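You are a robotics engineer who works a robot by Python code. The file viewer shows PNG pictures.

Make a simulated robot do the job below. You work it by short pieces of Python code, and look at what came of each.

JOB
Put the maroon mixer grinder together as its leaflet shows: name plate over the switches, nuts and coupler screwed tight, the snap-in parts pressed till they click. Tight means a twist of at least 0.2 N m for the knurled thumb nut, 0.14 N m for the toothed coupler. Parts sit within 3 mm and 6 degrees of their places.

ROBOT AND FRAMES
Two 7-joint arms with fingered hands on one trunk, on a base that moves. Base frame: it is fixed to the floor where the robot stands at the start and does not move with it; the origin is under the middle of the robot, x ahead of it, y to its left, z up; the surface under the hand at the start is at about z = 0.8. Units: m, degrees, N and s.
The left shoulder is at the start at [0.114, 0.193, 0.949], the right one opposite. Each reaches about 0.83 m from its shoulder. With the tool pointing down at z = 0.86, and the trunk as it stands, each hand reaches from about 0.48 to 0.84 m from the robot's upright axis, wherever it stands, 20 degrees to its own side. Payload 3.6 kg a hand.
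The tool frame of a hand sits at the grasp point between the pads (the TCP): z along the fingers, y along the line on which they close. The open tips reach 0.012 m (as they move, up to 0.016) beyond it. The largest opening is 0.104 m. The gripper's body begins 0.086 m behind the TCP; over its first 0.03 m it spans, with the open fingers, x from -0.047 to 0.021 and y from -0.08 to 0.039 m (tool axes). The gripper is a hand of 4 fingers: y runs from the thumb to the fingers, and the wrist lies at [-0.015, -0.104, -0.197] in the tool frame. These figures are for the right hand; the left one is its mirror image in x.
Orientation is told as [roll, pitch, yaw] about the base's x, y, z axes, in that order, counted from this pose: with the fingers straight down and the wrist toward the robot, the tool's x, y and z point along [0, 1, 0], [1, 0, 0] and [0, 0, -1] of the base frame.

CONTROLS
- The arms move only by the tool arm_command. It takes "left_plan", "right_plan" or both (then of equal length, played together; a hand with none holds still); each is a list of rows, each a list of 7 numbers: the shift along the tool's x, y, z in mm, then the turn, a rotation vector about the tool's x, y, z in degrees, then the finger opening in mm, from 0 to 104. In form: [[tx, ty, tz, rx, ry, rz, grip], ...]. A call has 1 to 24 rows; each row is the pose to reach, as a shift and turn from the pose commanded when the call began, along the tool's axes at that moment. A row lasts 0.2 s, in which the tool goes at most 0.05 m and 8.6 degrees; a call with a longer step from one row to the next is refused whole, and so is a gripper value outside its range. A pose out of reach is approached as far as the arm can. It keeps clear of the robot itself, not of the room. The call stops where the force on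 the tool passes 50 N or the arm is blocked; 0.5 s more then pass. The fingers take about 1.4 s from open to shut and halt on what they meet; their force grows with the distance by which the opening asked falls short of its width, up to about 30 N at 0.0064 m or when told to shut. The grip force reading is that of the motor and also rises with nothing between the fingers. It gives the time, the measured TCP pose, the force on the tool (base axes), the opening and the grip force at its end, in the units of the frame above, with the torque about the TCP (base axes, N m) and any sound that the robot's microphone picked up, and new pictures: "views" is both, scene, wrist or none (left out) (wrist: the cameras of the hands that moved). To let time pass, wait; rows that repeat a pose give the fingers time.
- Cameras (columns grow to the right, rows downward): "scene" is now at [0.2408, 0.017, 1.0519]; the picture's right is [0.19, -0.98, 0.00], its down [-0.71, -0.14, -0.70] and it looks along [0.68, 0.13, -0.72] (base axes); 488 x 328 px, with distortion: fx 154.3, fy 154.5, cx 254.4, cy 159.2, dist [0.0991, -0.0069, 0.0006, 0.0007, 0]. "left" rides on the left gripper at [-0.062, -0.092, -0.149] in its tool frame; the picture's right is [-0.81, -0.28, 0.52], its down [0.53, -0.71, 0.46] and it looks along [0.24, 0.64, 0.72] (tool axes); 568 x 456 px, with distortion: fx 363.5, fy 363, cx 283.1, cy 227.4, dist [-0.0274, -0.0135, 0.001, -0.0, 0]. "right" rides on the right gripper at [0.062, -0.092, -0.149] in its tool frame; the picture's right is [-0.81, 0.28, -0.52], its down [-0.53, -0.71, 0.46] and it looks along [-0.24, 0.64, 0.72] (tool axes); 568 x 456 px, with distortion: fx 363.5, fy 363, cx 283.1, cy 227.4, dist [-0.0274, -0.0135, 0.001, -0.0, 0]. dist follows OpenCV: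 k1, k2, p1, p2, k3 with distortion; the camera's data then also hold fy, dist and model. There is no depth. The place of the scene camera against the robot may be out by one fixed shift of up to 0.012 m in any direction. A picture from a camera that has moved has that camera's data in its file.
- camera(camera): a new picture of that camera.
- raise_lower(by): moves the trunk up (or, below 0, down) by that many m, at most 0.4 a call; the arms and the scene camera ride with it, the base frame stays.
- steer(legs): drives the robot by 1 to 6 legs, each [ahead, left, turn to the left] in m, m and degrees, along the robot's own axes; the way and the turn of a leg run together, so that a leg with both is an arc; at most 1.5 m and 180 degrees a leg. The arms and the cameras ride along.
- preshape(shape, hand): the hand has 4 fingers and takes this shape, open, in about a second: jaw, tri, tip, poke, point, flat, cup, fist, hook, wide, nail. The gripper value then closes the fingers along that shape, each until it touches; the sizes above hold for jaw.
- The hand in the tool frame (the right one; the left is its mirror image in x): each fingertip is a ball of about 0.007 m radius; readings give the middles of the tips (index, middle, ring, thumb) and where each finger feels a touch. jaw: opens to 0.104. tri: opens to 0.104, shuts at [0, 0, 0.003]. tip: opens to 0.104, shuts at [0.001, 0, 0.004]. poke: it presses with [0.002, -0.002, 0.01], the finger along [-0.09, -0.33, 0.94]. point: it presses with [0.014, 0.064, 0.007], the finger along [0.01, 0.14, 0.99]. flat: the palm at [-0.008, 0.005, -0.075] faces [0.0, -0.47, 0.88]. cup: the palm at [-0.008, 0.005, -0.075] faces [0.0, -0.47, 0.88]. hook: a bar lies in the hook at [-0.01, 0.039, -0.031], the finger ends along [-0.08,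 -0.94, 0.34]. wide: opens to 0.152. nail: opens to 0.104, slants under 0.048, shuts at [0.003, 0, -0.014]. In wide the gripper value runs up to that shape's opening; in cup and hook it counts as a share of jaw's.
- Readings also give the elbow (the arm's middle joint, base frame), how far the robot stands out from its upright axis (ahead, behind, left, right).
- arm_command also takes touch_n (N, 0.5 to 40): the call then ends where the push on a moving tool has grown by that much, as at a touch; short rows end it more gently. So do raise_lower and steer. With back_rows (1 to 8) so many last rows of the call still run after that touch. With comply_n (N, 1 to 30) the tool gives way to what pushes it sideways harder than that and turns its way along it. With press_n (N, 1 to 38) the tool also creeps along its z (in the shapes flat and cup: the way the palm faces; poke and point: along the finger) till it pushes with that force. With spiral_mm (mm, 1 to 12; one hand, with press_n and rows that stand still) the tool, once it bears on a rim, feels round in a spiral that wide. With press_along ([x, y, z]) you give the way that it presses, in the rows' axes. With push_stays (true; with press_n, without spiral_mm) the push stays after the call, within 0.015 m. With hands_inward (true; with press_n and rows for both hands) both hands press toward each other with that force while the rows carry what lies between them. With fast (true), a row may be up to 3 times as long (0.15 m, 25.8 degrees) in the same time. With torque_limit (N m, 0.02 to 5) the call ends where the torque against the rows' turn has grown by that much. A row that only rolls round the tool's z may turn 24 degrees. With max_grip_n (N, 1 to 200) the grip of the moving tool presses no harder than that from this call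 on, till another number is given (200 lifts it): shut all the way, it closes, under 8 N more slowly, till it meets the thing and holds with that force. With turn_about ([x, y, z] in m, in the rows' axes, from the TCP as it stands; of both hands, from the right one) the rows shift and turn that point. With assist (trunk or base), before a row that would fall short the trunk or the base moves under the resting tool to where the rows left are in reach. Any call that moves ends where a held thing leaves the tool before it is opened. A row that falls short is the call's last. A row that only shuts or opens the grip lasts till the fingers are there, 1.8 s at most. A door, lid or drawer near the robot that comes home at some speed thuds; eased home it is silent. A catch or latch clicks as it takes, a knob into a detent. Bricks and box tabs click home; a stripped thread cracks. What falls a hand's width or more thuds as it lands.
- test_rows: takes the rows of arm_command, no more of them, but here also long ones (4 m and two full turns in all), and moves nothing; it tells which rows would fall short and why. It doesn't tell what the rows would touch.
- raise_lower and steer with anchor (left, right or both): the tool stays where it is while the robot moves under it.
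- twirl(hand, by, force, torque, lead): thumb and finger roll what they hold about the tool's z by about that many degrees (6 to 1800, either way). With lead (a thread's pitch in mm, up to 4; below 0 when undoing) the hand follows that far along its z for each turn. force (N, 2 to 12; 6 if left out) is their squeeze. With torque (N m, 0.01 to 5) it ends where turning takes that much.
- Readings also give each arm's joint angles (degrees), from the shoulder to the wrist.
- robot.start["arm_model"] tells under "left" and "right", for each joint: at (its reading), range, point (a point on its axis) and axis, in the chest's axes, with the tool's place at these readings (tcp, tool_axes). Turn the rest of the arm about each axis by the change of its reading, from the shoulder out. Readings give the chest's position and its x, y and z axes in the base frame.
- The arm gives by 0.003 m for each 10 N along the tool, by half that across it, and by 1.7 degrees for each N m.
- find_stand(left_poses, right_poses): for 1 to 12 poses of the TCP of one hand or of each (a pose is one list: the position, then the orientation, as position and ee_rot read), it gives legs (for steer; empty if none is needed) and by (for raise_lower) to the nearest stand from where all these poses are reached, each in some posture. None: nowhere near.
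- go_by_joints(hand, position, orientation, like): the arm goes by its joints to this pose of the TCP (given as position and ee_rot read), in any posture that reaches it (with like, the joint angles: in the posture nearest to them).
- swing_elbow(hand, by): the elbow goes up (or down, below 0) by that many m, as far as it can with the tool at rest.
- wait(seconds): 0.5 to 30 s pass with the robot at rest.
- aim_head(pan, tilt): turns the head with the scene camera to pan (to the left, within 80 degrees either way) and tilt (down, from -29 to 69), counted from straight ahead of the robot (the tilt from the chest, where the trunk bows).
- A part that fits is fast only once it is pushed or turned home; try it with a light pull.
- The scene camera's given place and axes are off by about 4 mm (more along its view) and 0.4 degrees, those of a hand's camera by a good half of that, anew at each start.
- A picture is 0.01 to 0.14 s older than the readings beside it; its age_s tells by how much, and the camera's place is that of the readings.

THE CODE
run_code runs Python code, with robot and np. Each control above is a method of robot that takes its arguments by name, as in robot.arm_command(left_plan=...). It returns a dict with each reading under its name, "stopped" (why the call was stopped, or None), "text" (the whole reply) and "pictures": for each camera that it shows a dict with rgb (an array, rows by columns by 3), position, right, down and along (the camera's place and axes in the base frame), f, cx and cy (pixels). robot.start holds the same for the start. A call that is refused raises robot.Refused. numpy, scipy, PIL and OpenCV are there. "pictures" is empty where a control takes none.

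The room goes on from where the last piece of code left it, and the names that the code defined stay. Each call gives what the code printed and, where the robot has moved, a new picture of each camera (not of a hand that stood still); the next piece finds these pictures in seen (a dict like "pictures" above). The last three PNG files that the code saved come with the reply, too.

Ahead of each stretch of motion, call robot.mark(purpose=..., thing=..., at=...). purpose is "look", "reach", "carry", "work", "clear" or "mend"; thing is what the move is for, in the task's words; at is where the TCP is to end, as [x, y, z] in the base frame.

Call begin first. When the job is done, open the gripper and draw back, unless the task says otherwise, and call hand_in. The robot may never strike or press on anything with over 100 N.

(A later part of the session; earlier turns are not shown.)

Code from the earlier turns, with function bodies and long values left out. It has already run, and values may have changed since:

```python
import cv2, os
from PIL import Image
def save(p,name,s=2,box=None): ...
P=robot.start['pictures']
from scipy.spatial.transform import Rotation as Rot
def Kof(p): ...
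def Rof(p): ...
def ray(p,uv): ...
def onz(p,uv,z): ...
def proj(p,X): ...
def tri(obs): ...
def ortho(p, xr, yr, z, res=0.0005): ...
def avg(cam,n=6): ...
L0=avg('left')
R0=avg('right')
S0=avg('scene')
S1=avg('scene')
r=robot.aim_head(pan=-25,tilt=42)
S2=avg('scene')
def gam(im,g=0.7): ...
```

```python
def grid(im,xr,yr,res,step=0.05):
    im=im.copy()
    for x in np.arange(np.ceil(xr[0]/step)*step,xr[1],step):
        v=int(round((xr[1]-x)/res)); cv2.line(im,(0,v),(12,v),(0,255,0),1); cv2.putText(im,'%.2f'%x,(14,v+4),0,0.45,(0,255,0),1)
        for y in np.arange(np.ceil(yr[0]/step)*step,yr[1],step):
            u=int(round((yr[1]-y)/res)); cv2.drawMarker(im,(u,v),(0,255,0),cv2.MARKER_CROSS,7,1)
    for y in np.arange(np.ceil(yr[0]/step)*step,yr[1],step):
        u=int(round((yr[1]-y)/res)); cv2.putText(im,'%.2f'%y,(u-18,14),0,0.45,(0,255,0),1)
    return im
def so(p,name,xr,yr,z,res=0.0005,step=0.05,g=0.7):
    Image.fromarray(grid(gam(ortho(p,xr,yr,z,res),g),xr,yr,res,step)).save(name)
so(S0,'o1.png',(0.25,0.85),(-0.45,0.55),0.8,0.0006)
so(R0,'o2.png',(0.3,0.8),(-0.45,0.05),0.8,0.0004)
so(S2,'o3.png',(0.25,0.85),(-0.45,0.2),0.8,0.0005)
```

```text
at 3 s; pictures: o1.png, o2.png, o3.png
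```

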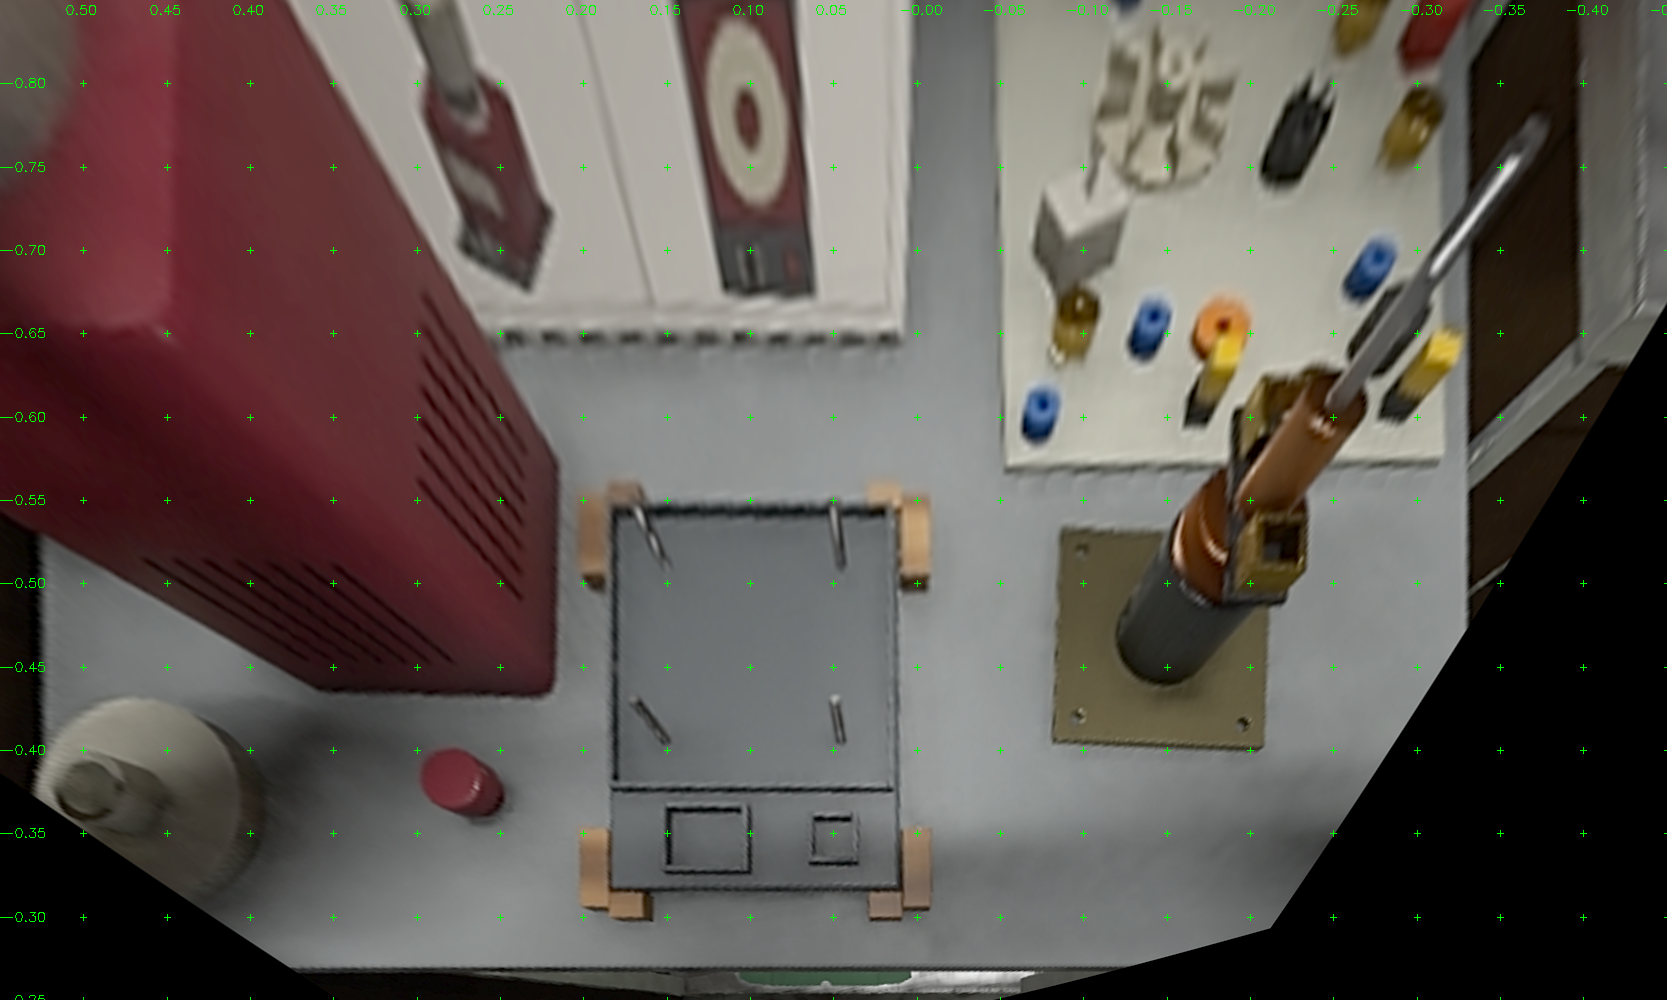

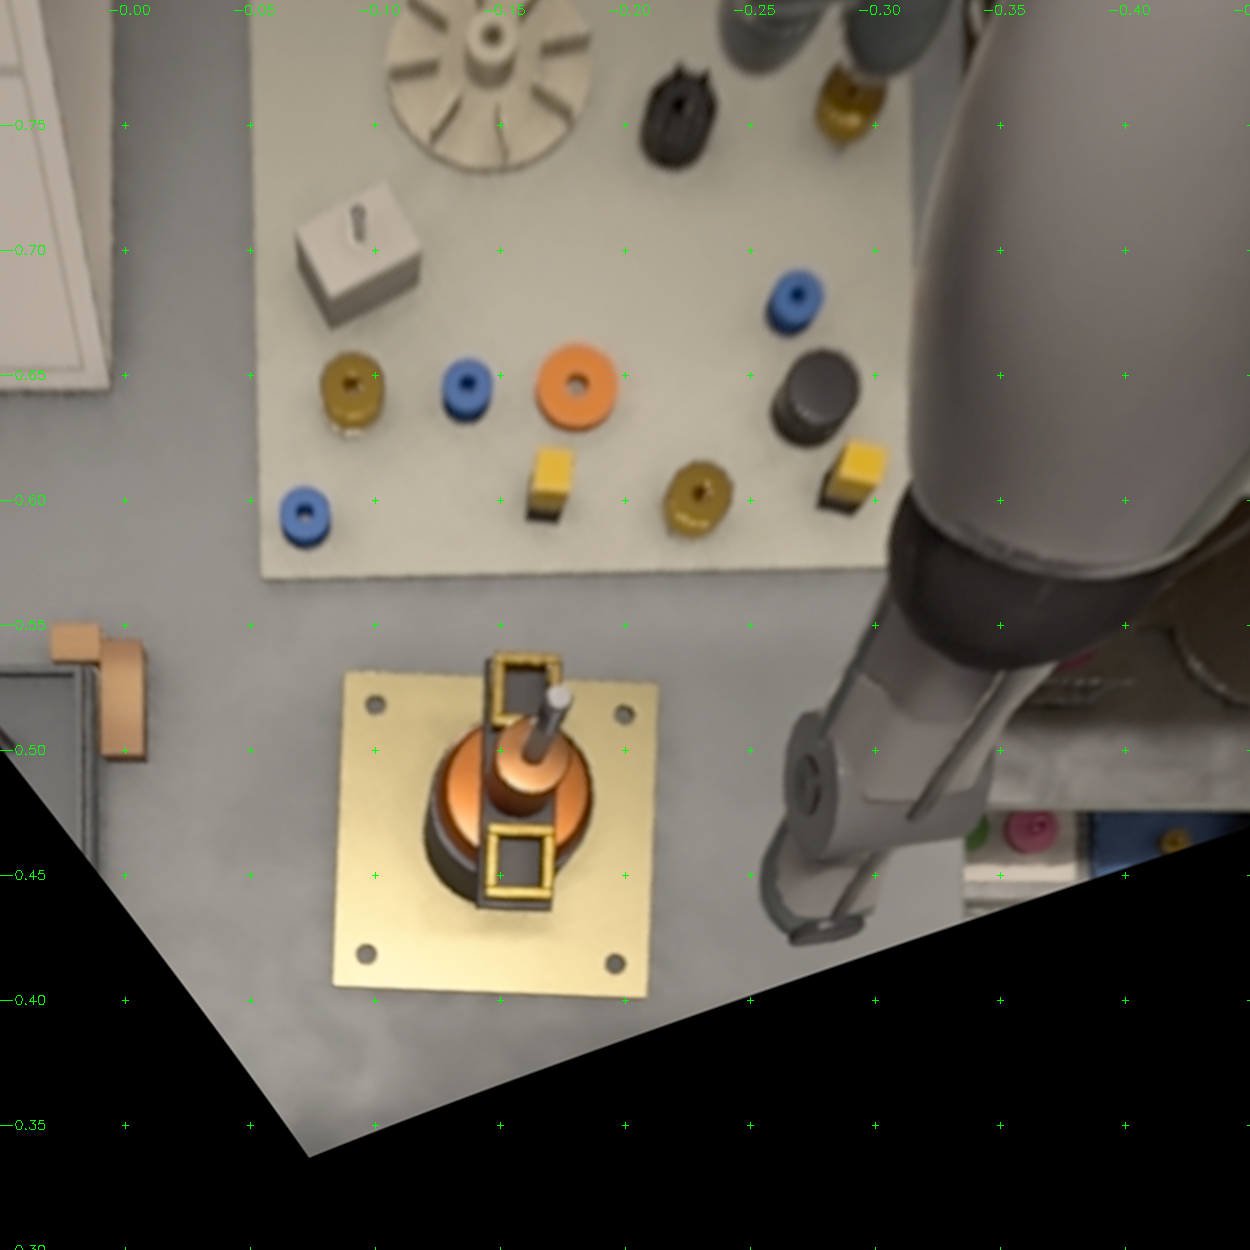

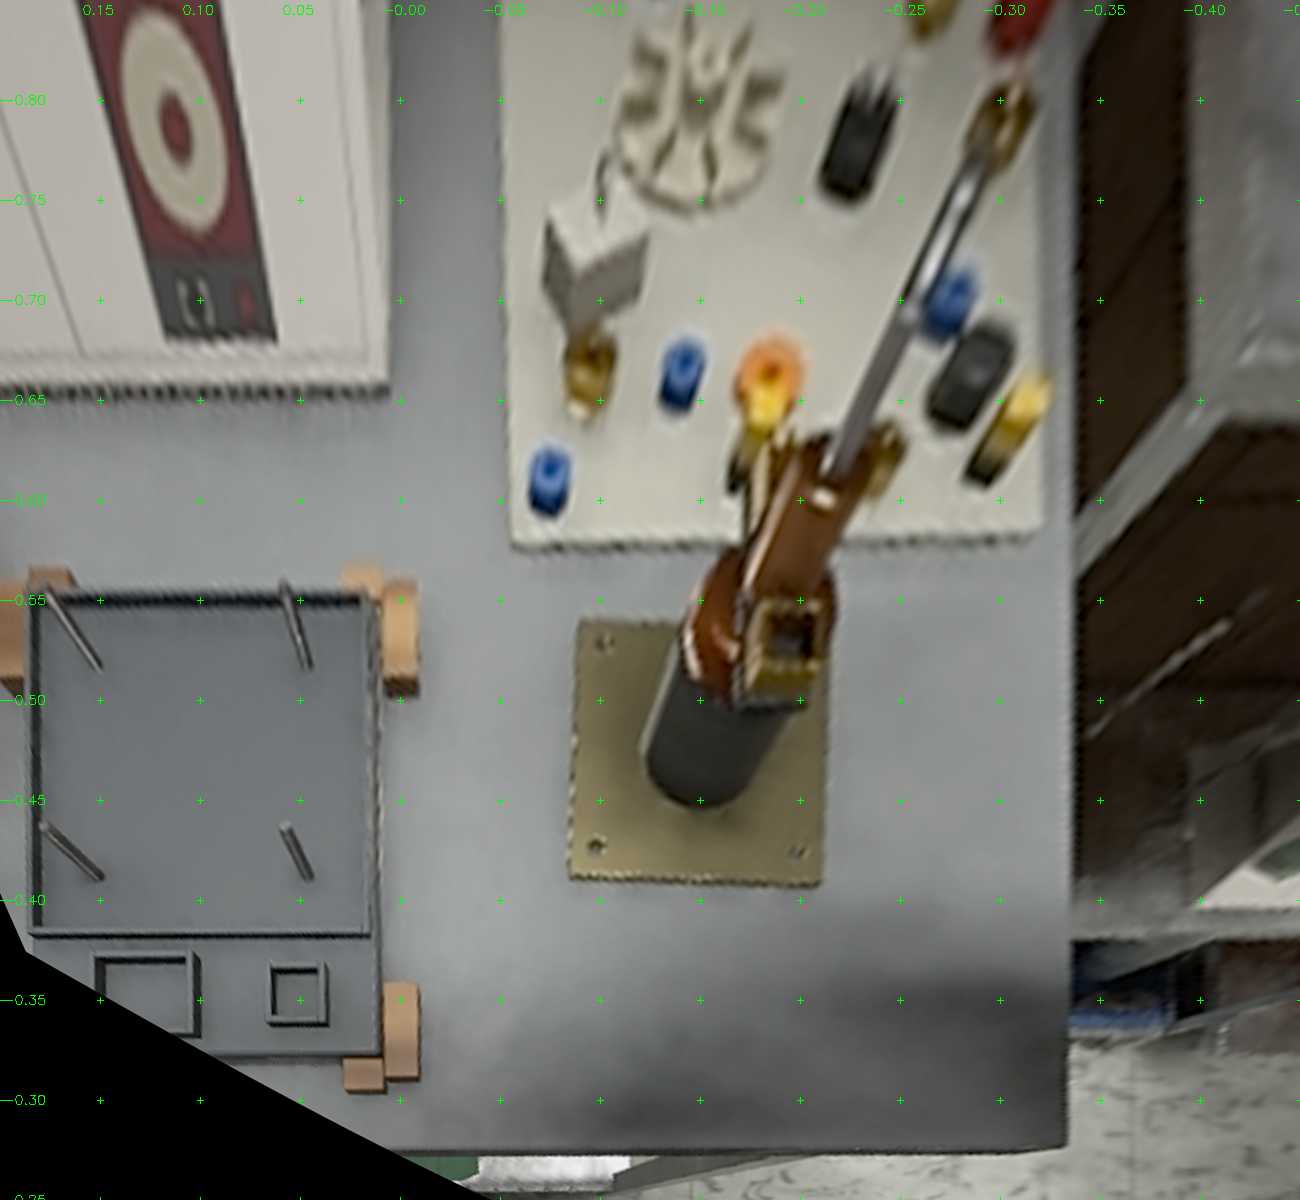

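```python
from scipy.optimize import least_squares
RD=np.array([[0,1,0],[1,0,0],[0,0,-1.]]).T
def Rrpy(rpy): return Rot.from_euler('xyz',rpy,degrees=True).as_matrix()@RD
def rpyR(R): return Rot.from_matrix(R@RD.T).as_euler('xyz',degrees=True)
def Ry(yaw): return Rrpy([0,0,yaw])
AM=robot.start['arm_model']
def fk(h,q,full=False):
    m=AM[h]; R=np.eye(3); t=np.zeros(3); pts=[]
    for i in range(7):
        a=np.array(m['axis'][i]);a=a/np.linalg.norm(a);p=np.array(m['point'][i])
        pts.append(R@p+t)
        Ri=Rot.from_rotvec(a*np.radians(q[i]-m['at'][i])).as_matrix()
        t=R@(p-Ri@p)+t; R=R@Ri
    P=R@np.array(m['tcp'])+t; Rt=R@np.array(m['tool_axes']).T
    return (P,Rt,pts) if full else (P,Rt)
ST=dict(r)
def chest(st=None):
    st=st or ST
    return np.array(st['chest position']),np.array(st['chest axes']).T
def ik(h,p,R,q0,ch=None,margin=2,w=1e-4):
    c,C=ch or chest()
    pc=C.T@(np.array(p)-c);Rc=C.T@R
    rg=np.array(AM[h]['range']);lo=rg[:,0]+margin;hi=rg[:,1]-margin
    q0=np.clip(q0,lo+1e-3,hi-1e-3)
    def f(q):
        P,Rt=fk(h,q)
        return np.r_[(P-pc)*10,Rot.from_matrix(Rt@Rc.T).as_rotvec(),(q-q0)*w*0.1]
    s=least_squares(f,q0,bounds=(lo,hi))
    e=f(s.x)
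    return s.x,np.linalg.norm(e[:3])*100,np.degrees(np.linalg.norm(e[3:6]))
for h in ('left','right'):
    P,Rt=fk(h,ST[h+'_joint angles']);c,C=chest();print(c+C@P,rpyR(C@Rt))
def P6(x,y,z,yaw): return [x,y,z,0,0,yaw]
tests={'tray':[P6(0.59,-0.07,0.805,0),P6(0.82,-0.3,0.805,-10),P6(0.84,-0.12,0.805,0)],
'studs0':[P6(0.405,0.048,0.82,0),P6(0.505,0.148,0.82,0),P6(0.405,0.148,0.82,0)],
'studs60':[P6(0.405,0.048,0.82,60),P6(0.505,0.148,0.82,60),P6(0.405,0.148,0.82,60)],
'pockets90':[P6(0.345,0.05,0.82,90),P6(0.345,0.125,0.82,90)],
'pockets0':[P6(0.345,0.05,0.82,0),P6(0.345,0.125,0.82,0)],}
tests['all']=tests['tray']+tests['studs60']+tests['pockets90']
tests['all0']=tests['tray']+tests['studs0']+tests['pockets0']
for k,v in tests.items():
    try:
        o=robot.find_stand(right_poses=v); print(k,o['text'])
    except Exception as e: print(k,e)
```

```text
[0.4858 0.2271 1.0249] [ 0.0158  0.0814 -0.0012]
[ 0.4439 -0.1576  1.0915] [-0.0094  0.0655 -0.034 ]
tray legs: [[0.0, -0.075, 0.0], [0.0, 0.0, 30.0]]
by: 0.0
studs0 legs: []
by: 0.0
studs60 legs: []
by: 0.0
pockets90 legs: []
by: 0.0
pockets0 legs: []
by: 0.1
all legs: [[0.0, -0.15, 0.0], [0.0, 0.0, 30.0]]
by: 0.0
all0 legs: [[0.0, -0.15, 0.0], [0.0, 0.0, 30.0]]
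by: 0.0
at 3 s; pictures: scene
```

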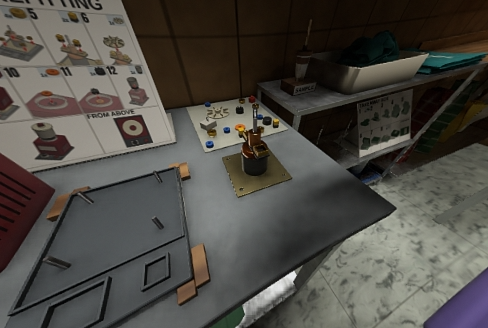

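```python
import time
def scan(h,p,yaws,ch=None,pitch=0,roll=0):
    out=[]
    for yw in yaws:
        best=None
        for q0 in (ST[h+'_joint angles'],):
            q,ep,er=ik(h,p,Ry(yw)@RD.T@Rrpy([roll,pitch,0]),np.array(q0,float),ch)
            if best is None or ep+er<best[1]+best[2]: best=(q,ep,er)
        q,ep,er=best
        c,C=ch or chest(); el=c+C@fk(h,q,True)[2][3]
        out.append('%d:%s'%(yw,('ok(q4 %d,q6 %d,q7 %d,ez %.2f)'%(q[3],q[5],q[6],el[2])) if ep<0.5 and er<0.5 else 'x(%.0f,%.0f)'%(ep,er)))
    return ' '.join(out)
t=time.time()
for n,p in dict(sp1=(0.59,-0.07,0.805),sp4=(0.84,-0.12,0.805),red=(0.82,-0.3,0.805),nutfar=(0.82,-0.26,0.805),fan=(0.77,-0.145,0.81),motor=(0.467,-0.148,0.87),sNR=(0.405,0.048,0.82),sNL=(0.405,0.148,0.82),sFL=(0.505,0.148,0.82),pk=(0.345,0.05,0.82),pk2=(0.345,0.125,0.82),top=(0.455,0.098,0.96),lid=(0.455,0.098,1.08)).items():
    print(n,scan('right',p,[-60,-30,0,30,60,90,120]))
print(time.time()-t)
```

```text
sp1 -60:ok(q4 91,q6 112,q7 -51,ez 1.01) -30:ok(q4 104,q6 102,q7 -76,ez 0.99) 0:ok(q4 110,q6 85,q7 -105,ez 0.97) 30:ok(q4 108,q6 69,q7 -141,ez 0.95) 60:x(3,9) 90:x(12,31) 120:x(9,24)
sp4 -60:x(14,17) -30:x(7,8) 0:x(4,5) 30:x(10,17) 60:x(16,37) 90:x(23,33) 120:x(31,45)
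red -60:x(7,9) -30:x(2,2) 0:x(4,5) 30:x(12,24) 60:x(17,44) 90:x(24,36) 120:x(32,49)
nutfar -60:x(7,9) -30:x(1,2) 0:x(2,3) 30:x(10,22) 60:x(16,41) 90:x(22,34) 120:x(30,47)
fan -60:x(1,1) -30:ok(q4 51,q6 78,q7 -112,ez 0.98) 0:ok(q4 57,q6 66,q7 -143,ez 0.97) 30:x(4,8) 60:x(12,31) 90:x(11,22) 120:x(20,34)
motor -60:ok(q4 123,q6 112,q7 -38,ez 1.09) -30:ok(q4 133,q6 112,q7 -68,ez 1.02) 0:ok(q4 136,q6 95,q7 -102,ez 1.00) 30:ok(q4 132,q6 76,q7 -139,ez 0.98) 60:x(3,5) 90:x(21,30) 120:x(40,55)
sNR -60:ok(q4 108,q6 109,q7 -13,ez 1.09) -30:ok(q4 121,q6 112,q7 -35,ez 1.05) 0:ok(q4 131,q6 106,q7 -64,ez 1.02) 30:ok(q4 136,q6 89,q7 -97,ez 0.99) 60:ok(q4 132,q6 72,q7 -136,ez 0.96) 90:x(3,6) 120:x(14,30)
sNL -60:ok(q4 84,q6 112,q7 -19,ez 1.07) -30:ok(q4 99,q6 110,q7 -39,ez 1.05) 0:ok(q4 112,q6 103,q7 -64,ez 1.03) 30:ok(q4 120,q6 88,q7 -93,ez 1.00) 60:ok(q4 119,q6 72,q7 -129,ez 0.97) 90:x(1,1) 120:x(10,26)
sFL -60:ok(q4 65,q6 112,q7 -39,ez 1.04) -30:ok(q4 84,q6 108,q7 -58,ez 1.02) 0:ok(q4 97,q6 95,q7 -82,ez 1.01) 30:ok(q4 103,q6 79,q7 -111,ez 0.99) 60:ok(q4 99,q6 67,q7 -150,ez 0.96) 90:x(5,14) 120:x(13,35)
pk -60:ok(q4 115,q6 100,q7 -6,ez 1.13) -30:ok(q4 127,q6 106,q7 -23,ez 1.09) 0:ok(q4 138,q6 107,q7 -50,ez 1.04) 30:x(2,2) 60:x(0,1) 90:ok(q4 133,q6 70,q7 -166,ez 0.93) 120:x(12,23)
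pk2 -60:ok(q4 97,q6 103,q7 -10,ez 1.11) -30:ok(q4 111,q6 106,q7 -27,ez 1.09) 0:ok(q4 123,q6 105,q7 -51,ez 1.05) 30:ok(q4 131,q6 94,q7 -82,ez 1.02) 60:ok(q4 131,q6 77,q7 -118,ez 0.98) 90:ok(q4 124,q6 68,q7 -160,ez 0.94) 120:x(9,20)
top -60:x(6,9) -30:ok(q4 92,q6 112,q7 -60,ez 1.13) 0:ok(q4 103,q6 103,q7 -84,ez 1.10) 30:ok(q4 108,q6 90,q7 -113,ez 1.07) 60:ok(q4 104,q6 81,q7 -148,ez 1.03) 90:x(6,10) 120:x(21,38)
lid -60:x(16,29) -30:x(9,15) 0:ok(q4 82,q6 112,q7 -99,ez 1.15) 30:ok(q4 87,q6 97,q7 -125,ez 1.13) 60:ok(q4 84,q6 92,q7 -156,ez 1.10) 90:x(8,13) 120:x(26,38)
68.2627592086792
at 3 s; pictures: none, as the robot has not moved
```

```python
def rodr(a,t):
    K=np.array([[0,-a[2],a[1]],[a[2],0,-a[0]],[-a[1],a[0],0]]);return np.eye(3)+np.sin(t)*K+(1-np.cos(t))*K@K
MM={h:dict(ax=np.array(AM[h]['axis'])/np.linalg.norm(AM[h]['axis'],axis=1,keepdims=True),pt=np.array(AM[h]['point']),at=np.array(AM[h]['at']),tcp=np.array(AM[h]['tcp']),ta=np.array(AM[h]['tool_axes']).T,rg=np.array(AM[h]['range'])) for h in AM}
def fkj(h,q):
    m=MM[h];R=np.eye(3);t=np.zeros(3);pts=np.zeros((7,3));axs=np.zeros((7,3))
    for i in range(7):
        p=m['pt'][i];pts[i]=R@p+t;axs[i]=R@m['ax'][i]
        Ri=rodr(m['ax'][i],np.radians(q[i]-m['at'][i]));t=R@(p-Ri@p)+t;R=R@Ri
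    return R@m['tcp']+t,R@m['ta'],pts,axs
def logR(R):
    return cv2.Rodrigues(R)[0].ravel()
def ik(h,p,R,q0,ch=None,margin=1,it=60):
    c,C=ch or chest(); pc=C.T@(np.array(p)-c);Rc=C.T@R
    lo=MM[h]['rg'][:,0]+margin;hi=MM[h]['rg'][:,1]-margin
    q=np.clip(np.array(q0,float),lo,hi)
    for k in range(it):
        P,Rt,pts,axs=fkj(h,q)
        e=np.r_[(pc-P)*5,logR(Rc@Rt.T)]
        if np.linalg.norm(e)<3e-4: break
        J=np.r_[np.cross(axs,P-pts).T*5,axs.T]
        free=np.ones(7,bool)
        for j in range(3):
            Jf=J*free; dq=np.degrees(Jf.T@np.linalg.solve(Jf@Jf.T+2e-3*np.eye(6),e))
            b=((q<=lo+1e-6)&(dq<0))|((q>=hi-1e-6)&(dq>0))
            if not b.any(): break
            free&=~b
        dq*=min(1,15/max(1e-9,np.abs(dq).max())); q=np.clip(q+dq,lo,hi)
    return q,np.linalg.norm(e[:3])*200,np.degrees(np.linalg.norm(e[3:]))
def pose(h,st=None):
    st=st or ST
    return np.array(st[h+'_position']),Rrpy(st[h+'_ee_rot'])
def row(p0,R0,p,R,g):
    return list(map(float,np.r_[R0.T@(np.array(p)-p0)*1000,np.degrees(logR(R0.T@R)),g]))
def test(h,poses):
    p0,R0=pose(h)
    o=robot.test_rows(**{h+'_plan':[row(p0,R0,p,R,60) for p,R in poses]}); return o['text']
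for n,p in dict(sp4=(0.835,-0.12,0.805),red=(0.82,-0.3,0.805),nutfar=(0.825,-0.26,0.805),fan=(0.77,-0.145,0.81)).items():
    for yw in (-25,-10,5):
        print(n,yw,test('right',[(np.array(p)+[-0.05,0,0.08],Ry(yw)),(p,Ry(yw))]))
        print('   ',ik('right',p,Ry(yw),ST['right_joint angles']))
```

```text
sp4 -25 right hand would fall short: row 2 (row 2: the arm is stretched; short by 0.065 m and 0.0 degrees; no clear posture reaches the last pose from here; it does with the base 0.1 m ahead and 0.0 to the left; it does with the tool turned by [10.0, -28.0, 0.0] degrees about the base axes; with assist the robot looks for a place from which the rows are in reach)
right fingertips at the last pose, as now bent (base frame): [[0.89, -0.139, 0.802], [0.884, -0.155, 0.801], [0.876, -0.17, 0.805], [0.781, -0.095, 0.803]]
    (array([ 134.7079,   -5.595 ,  -88.4827,    7.8893, -115.3666,   64.3323, -136.6519]), np.float64(23.5473809329508), np.float64(1.89825512892671))
sp4 -10 right hand would fall short: row 2 (row 2: the arm is stretched; short by 0.042 m and 0.0 degrees; no clear posture reaches the last pose from here; it does with the base 0.1 m ahead and 0.0 to the left; it does with the tool turned by [17.0, -25.0, 0.0] degrees about the base axes; with assist the robot looks for a place from which the rows are in reach)
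right fingertips at the last pose, as now bent (base frame): [[0.893, -0.124, 0.802], [0.891, -0.141, 0.801], [0.888, -0.157, 0.805], [0.777, -0.109, 0.803]]
    (array([ 134.6058,   -3.7636,  -84.7329,    6.8669, -108.9967,   59.4286, -155.8759]), np.float64(18.198946534776354), np.float64(1.0441647815181951))
sp4 5 right hand would fall short: row 2 (row 2: joint 7 at its end (1 is at the shoulder); short by 0.043 m and 0.0 degrees; no clear posture reaches the last pose from here; it does with the base 0.1 m ahead and 0.0 to the left; it does with the tool turned by [3.0, -30.0, 0.0] degrees about the base axes; with assist the robot looks for a place from which the rows are in reach)
right fingertips at the last pose, as now bent (base frame): [[0.892, -0.109, 0.802], [0.894, -0.125, 0.801], [0.896, -0.142, 0.805], [0.776, -0.125, 0.803]]
    (array([ 134.4057,   -2.1985,  -80.9975,    5.0095, -100.3349,   57.0339, -171.    ]), np.float64(18.57506224781576), np.float64(3.567671230659224))
red -25 right hand would fall short: row 2 (row 2: the arm is stretched; short by 0.019 m and 0.0 degrees; the last pose is in reach with the trunk moved by -0.05 m; with assist the robot looks for a place from which the rows are in reach)
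right fingertips at the last pose, as now bent (base frame): [[0.875, -0.319, 0.802], [0.869, -0.335, 0.801], [0.861, -0.35, 0.805], [0.766, -0.275, 0.803]]
    (array([ 135.1644,    8.6345,  -82.6119,    3.    , -111.3998,   59.7813, -157.4974]), np.float64(8.523976271775302), np.float64(0.3548579674722315))
red -10 right hand would fall short: row 2 (row 2: joint 7 at its end (1 is at the shoulder); short by 0.018 m and 0.0 degrees; the last pose is in reach with the trunk moved by -0.05 m; with assist the robot looks for a place from which the rows are in reach)
right fingertips at the last pose, as now bent (base frame): [[0.878, -0.304, 0.802], [0.876, -0.321, 0.801], [0.873, -0.337, 0.805], [0.762, -0.289, 0.803]]
    (array([ 134.993 ,   12.0547,  -80.5365,    4.8322, -102.0543,   57.9462, -171.    ]), np.float64(8.898219692528876), np.float64(0.41837698936697176))
red 5 right hand would fall short: row 1, 2 (row 1: joint 7 at its end (1 is at the shoulder); short by 0.012 m and 0.0 degrees; no clear posture reaches the last pose from here; it does with the base 0.1 m ahead and 0.0 to the left; it does with the tool turned by [3.0, -30.0, 0.0] degrees about the base axes; with assist the robot looks for a place from which the rows are in reach)
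right fingertips at the last pose, as now bent (base frame): [[0.877, -0.289, 0.802], [0.88, -0.305, 0.801], [0.881, -0.322, 0.805], [0.761, -0.305, 0.803]]
    (array([ 139.4493,   29.2279, -103.7031,   36.806 ,  -85.3101,   49.9886, -171.    ]), np.float64(13.086652547801844), np.float64(6.520032616421426))
nutfar -25 right hand would fall short: row 2 (row 2: the arm is stretched; short by 0.022 m and 0.0 degrees; the last pose is in reach with the trunk moved by -0.05 m; with assist the robot looks for a place from which the rows are in reach)
right fingertips at the last pose, as now bent (base frame): [[0.88, -0.279, 0.802], [0.874, -0.295, 0.801], [0.866, -0.31, 0.805], [0.771, -0.235, 0.803]]
    (array([ 135.1135,    4.8665,  -83.4727,    3.    , -112.6721,   60.6032, -153.2644]), np.float64(9.543093602725392), np.float64(0.4254326210917193))
nutfar -10 right hand would fall short: row 2 (row 2: the arm is stretched; short by 0.018 m and 0.0 degrees; the last pose is in reach with the trunk moved by -0.05 m; with assist the robot looks for a place from which the rows are in reach)
right fingertips at the last pose, as now bent (base frame): [[0.883, -0.264, 0.802], [0.881, -0.281, 0.801], [0.878, -0.297, 0.805], [0.767, -0.249, 0.803]]
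    (array([ 134.9932,    8.0794,  -79.8447,    4.4344, -105.0395,   58.0933, -171.    ]), np.float64(7.7204433543068145), np.float64(0.3171191947951776))
nutfar 5 right hand would fall short: row 2 (row 2: joint 7 at its end (1 is at the shoulder); short by 0.077 m and 0.0 degrees; no clear posture reaches the last pose from here; it does with the base 0.1 m ahead and 0.0 to the left; it does with the tool turned by [3.0, -30.0, 0.0] degrees about the base axes; with assist the robot looks for a place from which the rows are in reach)
right fingertips at the last pose, as now bent (base frame): [[0.882, -0.249, 0.802], [0.885, -0.265, 0.801], [0.886, -0.282, 0.805], [0.766, -0.265, 0.803]]
    (array([ 137.3194,   23.7626,  -97.7722,   33.5593,  -89.2403,   52.5729, -171.    ]), np.float64(11.232398773707356), np.float64(4.284870715955913))
fan -25 every row is in reach
right fingertips at the last pose, as now bent (base frame): [[0.825, -0.164, 0.807], [0.819, -0.18, 0.806], [0.811, -0.195, 0.81], [0.716, -0.12, 0.808]]
    (array([ 135.0695,   17.6407,  -86.4235,   53.5482, -122.0224,   78.5051, -117.4427]), np.float64(0.0061630213667028125), np.float64(0.0015799832770350803))
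fan -10 every row is in reach
right fingertips at the last pose, as now bent (base frame): [[0.828, -0.149, 0.807], [0.826, -0.166, 0.806], [0.823, -0.182, 0.81], [0.712, -0.134, 0.808]]
    (array([ 133.5348,   22.05  ,  -83.1994,   57.3613, -118.7108,   72.1578, -132.2905]), np.float64(0.001263740592910571), np.float64(0.0))
fan 5 every row is in reach
right fingertips at the last pose, as now bent (base frame): [[0.827, -0.134, 0.807], [0.829, -0.15, 0.806], [0.831, -0.167, 0.81], [0.711, -0.15, 0.808]]
    (array([ 131.9089,   24.4777,  -79.6218,   56.9524, -112.3865,   66.9047, -150.7236]), np.float64(0.0012597848089593697), np.float64(0.0))
at 3 s; pictures: scene
```

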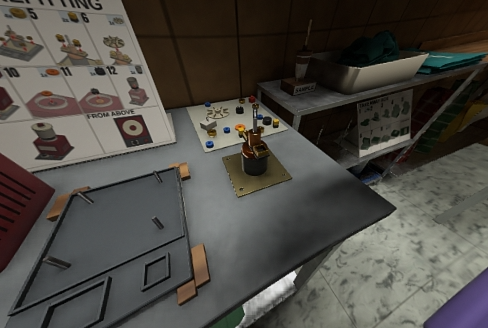

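```python
robot.mark(purpose='look',thing='room between base and table',at=ST['right_position'])
r=robot.aim_head(pan=0,tilt=69); ST=dict(r)
S3=avg('scene')
print(S3['position'],S3['along'])
save(gam(S3['rgb'],0.55),'s3.png',3)
so(R0,'o2.png',(0.55,0.95),(-0.4,0.05),0.8,0.0004)
so(S0,'o1.png',(0.55,0.95),(-0.4,0.05),0.8,0.0004)
```

```text
[ 0.2135 -0.      1.0216] [ 0.3632 -0.0001 -0.9317]
at 4 s; pictures: scene, s3.png, o2.png, o1.png
```

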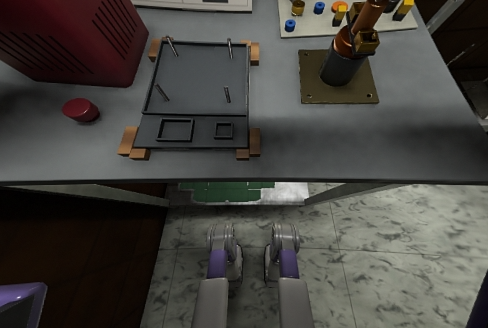

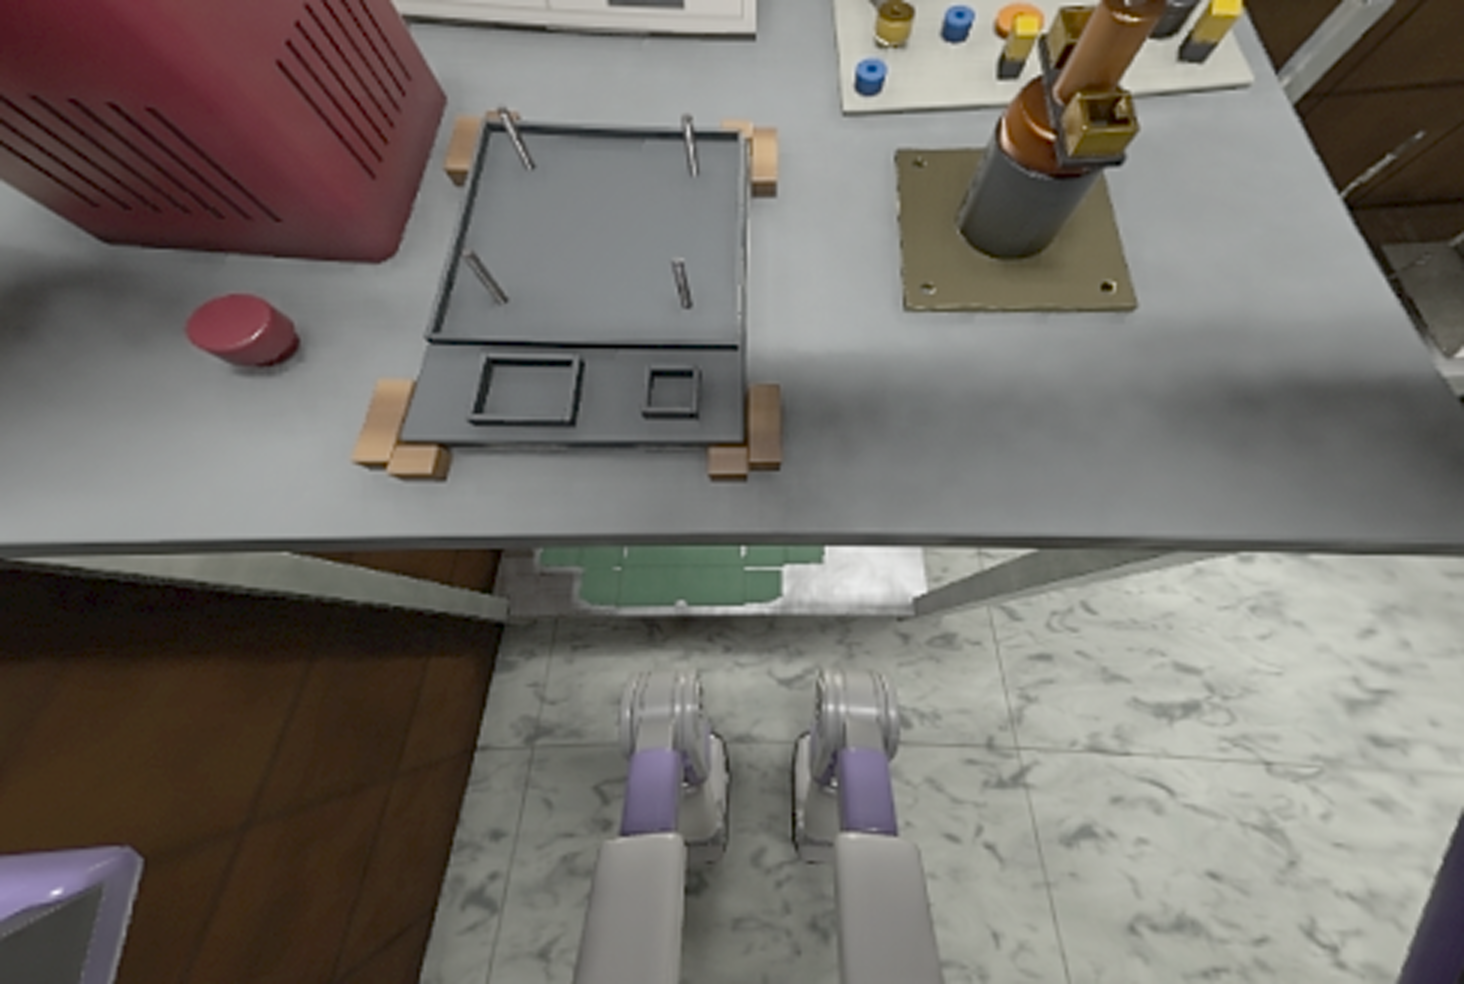

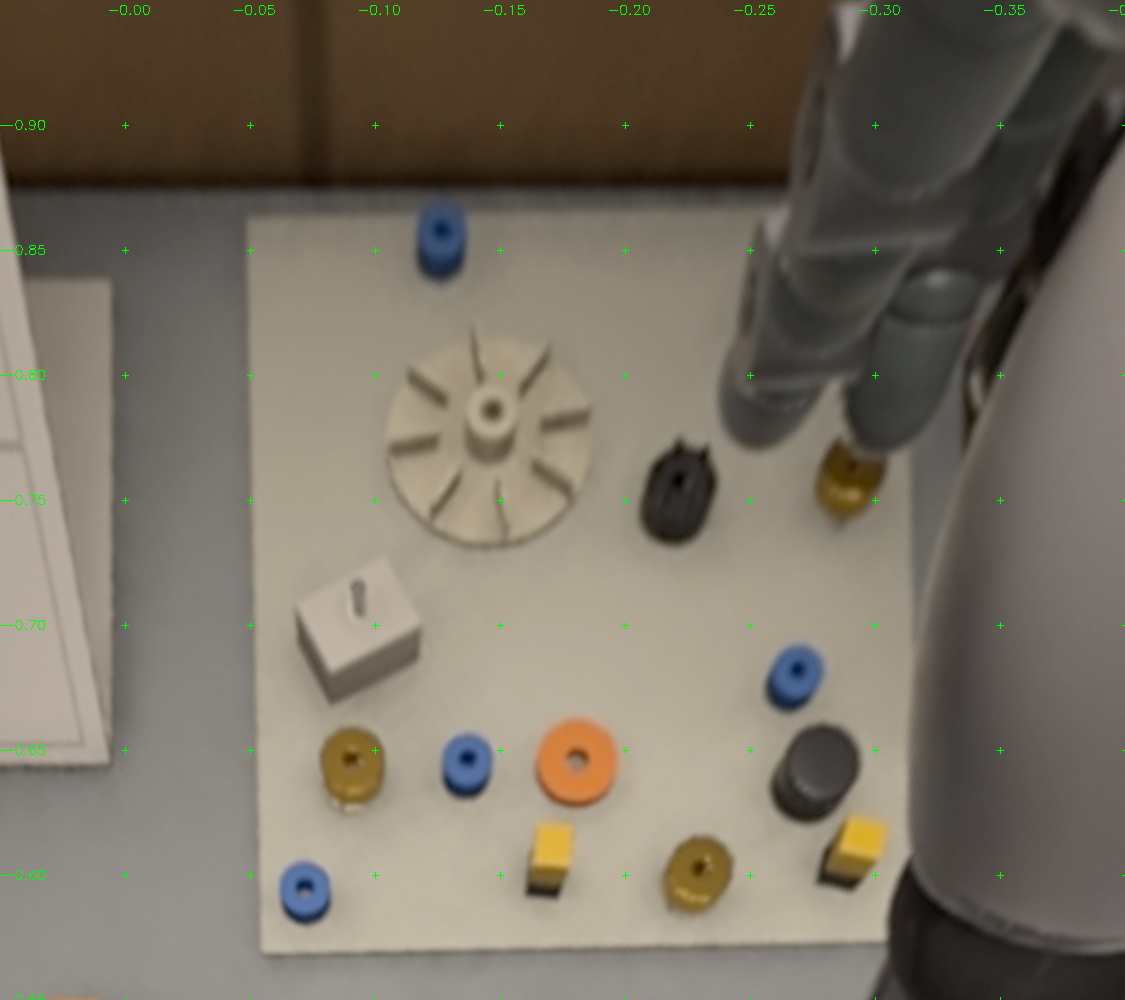

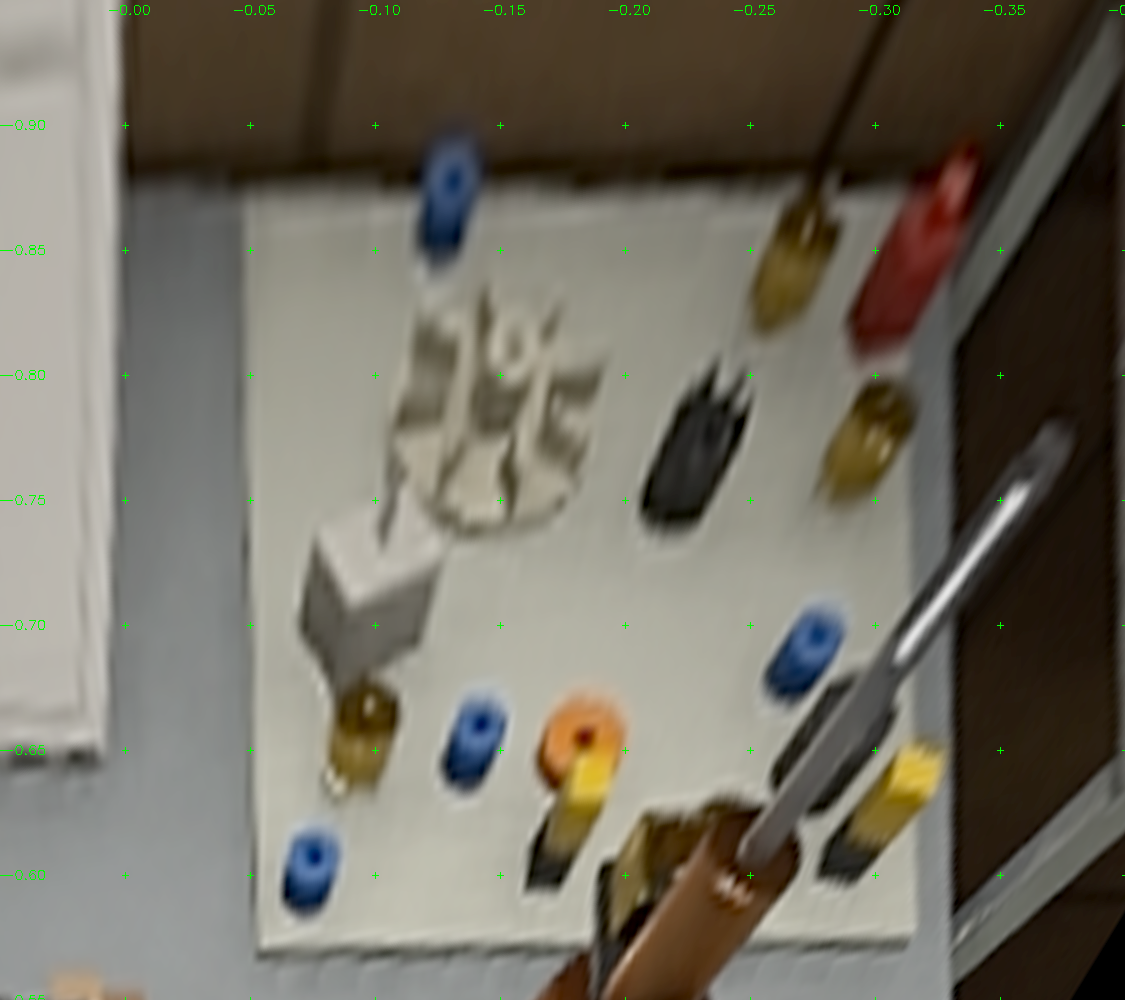

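```python
def crop(p,c,half=16,s=10,g=0.7,marks=None,label='',lines=None):
    im=p['rgb']; hx,hy=(half,half) if np.isscalar(half) else half
    u0=int(round(c[0]))-hx;v0=int(round(c[1]))-hy
    M=np.array([[s,0,-u0*s],[0,s,-v0*s]],float)
    o=gam(cv2.warpAffine(im,M,(2*hx*s,2*hy*s),flags=cv2.INTER_CUBIC),g).copy()
    st=5 if s>=8 else (10 if s>=4 else 20)
    for u in range((u0//st+1)*st,u0+2*hx,st):
        x=(u-u0)*s;cv2.line(o,(x,0),(x,6),(0,255,0),1)
        if u%(2*st)==0: cv2.putText(o,str(u),(x-13,18),0,0.4,(0,255,0),1)
        for v in range((v0//st+1)*st,v0+2*hy,st):
            if u%(2*st)==0 and v%(2*st)==0: cv2.drawMarker(o,(x,(v-v0)*s),(0,255,0),cv2.MARKER_CROSS,3,1)
    for v in range((v0//st+1)*st,v0+2*hy,st):
        y=(v-v0)*s;cv2.line(o,(0,y),(6,y),(0,255,0),1)
        if v%(2*st)==0: cv2.putText(o,str(v),(8,y+4),0,0.4,(0,255,0),1)
    if marks is not None:
        for m in np.array(marks).reshape(-1,2):
            cv2.drawMarker(o,(int(round((m[0]-u0)*s)),int(round((m[1]-v0)*s))),(255,0,255),cv2.MARKER_CROSS,7,1)
    if lines is not None:
        for L in lines:
            L=np.array(L)
            if (L<-5000).any(): continue
            cv2.polylines(o,[np.round((L-[u0,v0])*s*16).astype(np.int32)],False,(0,255,255),1,cv2.LINE_AA,4)
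    cv2.putText(o,label,(4,o.shape[0]-6),0,0.5,(255,255,0),1)
    return o
def mont(ims,name,cols=5):
    h=max(i.shape[0] for i in ims)+3;w=max(i.shape[1] for i in ims)+3
    rows=(len(ims)+cols-1)//cols;o=np.zeros((rows*h,min(cols,len(ims))*w,3),np.uint8)
    for k,i in enumerate(ims): o[k//cols*h:k//cols*h+i.shape[0],k%cols*w:k%cols*w+i.shape[1]]=i
    Image.fromarray(o).save(name)
# rough triangulation from the 3x pictures
def u3(u,v): return np.array([(u+.5)/3-.5,(v+.5)/3-.5])
print('shaft top',tri([(R0,u3(567,979)),(S0,u3(1262,330)),(S2,u3(766,322))]))
print('comm top',tri([(R0,u3(517,1020)),(S0,u3(1180,420)),(S2,u3(765,395))]))
print('stud FR top',tri([(S0,u3(795,426)),(S2,u3(465,516)),(S3,u3(687,118)),(S1,u3(930,712)),(R0,u3(5,701))]))
print('stud FL top',tri([(S0,u3(660,410)),(S2,u3(234,579)),(S3,u3(503,111)),(L0,u3(1438,908))]))
print('stud NL top',tri([(S0,u3(603,510)),(S2,u3(137,776)),(S3,u3(470,255)),(S1,u3(714,790)),(L0,u3(1690,1268))]))
print('stud NR top',tri([(S0,u3(770,535)),(S2,u3(463,655)),(S3,u3(678,262)),(S1,u3(908,890))]))
print('wall cross',tri([(R0,u3(858,104)),(S1,u3(1152,381))]))
print('wall cross2',tri([(R0,u3(1180,358)),(S2,u3(712,107))]))
print('wall cross',tri([(R0,u3(858,104)),(S2,u3(515,108))]))
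print('mat corner',tri([(R0,u3(369,744)),(S0,u3(919,423)),(S2,u3(615,457)),(S3,u3(843,113))]))
print('plate hole',tri([(R0,u3(235,1140)),(S0,u3(1005,585)),(S2,u3(725,569)),(S3,u3(927,288))]))
print('housing corner top NR',tri([(L0,u3(1190,1190)),(S0,u3(436,316)),(S1,u3(628,570))]))
print('housing corner top FR',tri([(L0,u3(985,708)),(S0,u3(574,218)),(S1,u3(741,487))]))
so(L0,'o1.png',(0.35,0.8),(0.05,0.55),0.93,0.0005)
so(S1,'o2.png',(0.25,0.8),(0.05,0.65),0.93,0.0005)
so(S1,'o3.png',(0.25,0.8),(0.05,0.65),0.80,0.0005)
```

```text
shaft top (array([ 0.4653, -0.1476,  0.9466]), [array([0.1293, 0.1435]), array([ 0.9442, -1.7593]), array([0.1008, 1.3006])])
comm top (array([ 0.4651, -0.1472,  0.9   ]), [array([-0.1966, -0.6169]), array([ 1.0489, -1.1764]), array([0.19 , 1.116])])
stud FR top (array([0.4981, 0.0429, 0.8419]), [array([ 0.5644, -0.7106]), array([-1.0923,  2.0101]), array([0.0044, 0.1547]), array([1.1841, 0.1122]), array([ 0.1823, -1.2224])])
stud FL top (array([0.496 , 0.1406, 0.8438]), [array([ 1.306 , -0.9118]), array([-1.1997,  1.9271]), array([ 0.1286, -0.4065]), array([-1.0182,  1.3346])])
stud NL top (array([0.3984, 0.1413, 0.8435]), [array([ 1.1052, -0.7831]), array([-2.3295,  4.6272]), array([-0.5097, -0.5534]), array([ 1.7782, -1.1908]), array([-1.3651,  2.2406])])
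stud NR top (array([0.4029, 0.0437, 0.8371]), [array([ 0.5878, -0.6642]), array([-0.8121,  2.445 ]), array([0.0815, 0.3822]), array([ 0.6477, -1.7942])])
wall cross (array([ 0.835 , -0.0844,  1.0096]), [array([1.4447, 8.8825]), array([-3.0112, -2.7114])])
wall cross2 (array([ 0.8748, -0.2755,  1.0026]), [array([-0.5907, -0.6616]), array([0.4321, 0.0364])])
wall cross (array([ 0.8644, -0.0745,  1.0044]), [array([-0.5658, -0.6742]), array([0.4976, 0.1482])])
mat corner (array([ 0.5695, -0.0544,  0.8017]), [array([-0.2427, -1.1136]), array([ 0.728, -0.518]), array([0.116 , 1.5836]), array([ 0.2981, -0.9946])])
plate hole (array([ 0.4186, -0.0959,  0.8041]), [array([ 0.1206, -1.0629]), array([ 0.4318, -0.6266]), array([0.0916, 1.6224]), array([ 0.5823, -0.6846])])
housing corner top NR (array([0.4378, 0.2222, 0.9322]), [array([-3.085 ,  9.5474]), array([ 1.7705, -0.5741]), array([ 1.9269, -0.1394])])
housing corner top FR (array([0.5662, 0.2124, 0.9396]), [array([-0.9033,  1.7389]), array([-0.3535, -0.2407]), array([0.817 , 0.0414])])
at 4 s; pictures: o1.png, o2.png, o3.png
```

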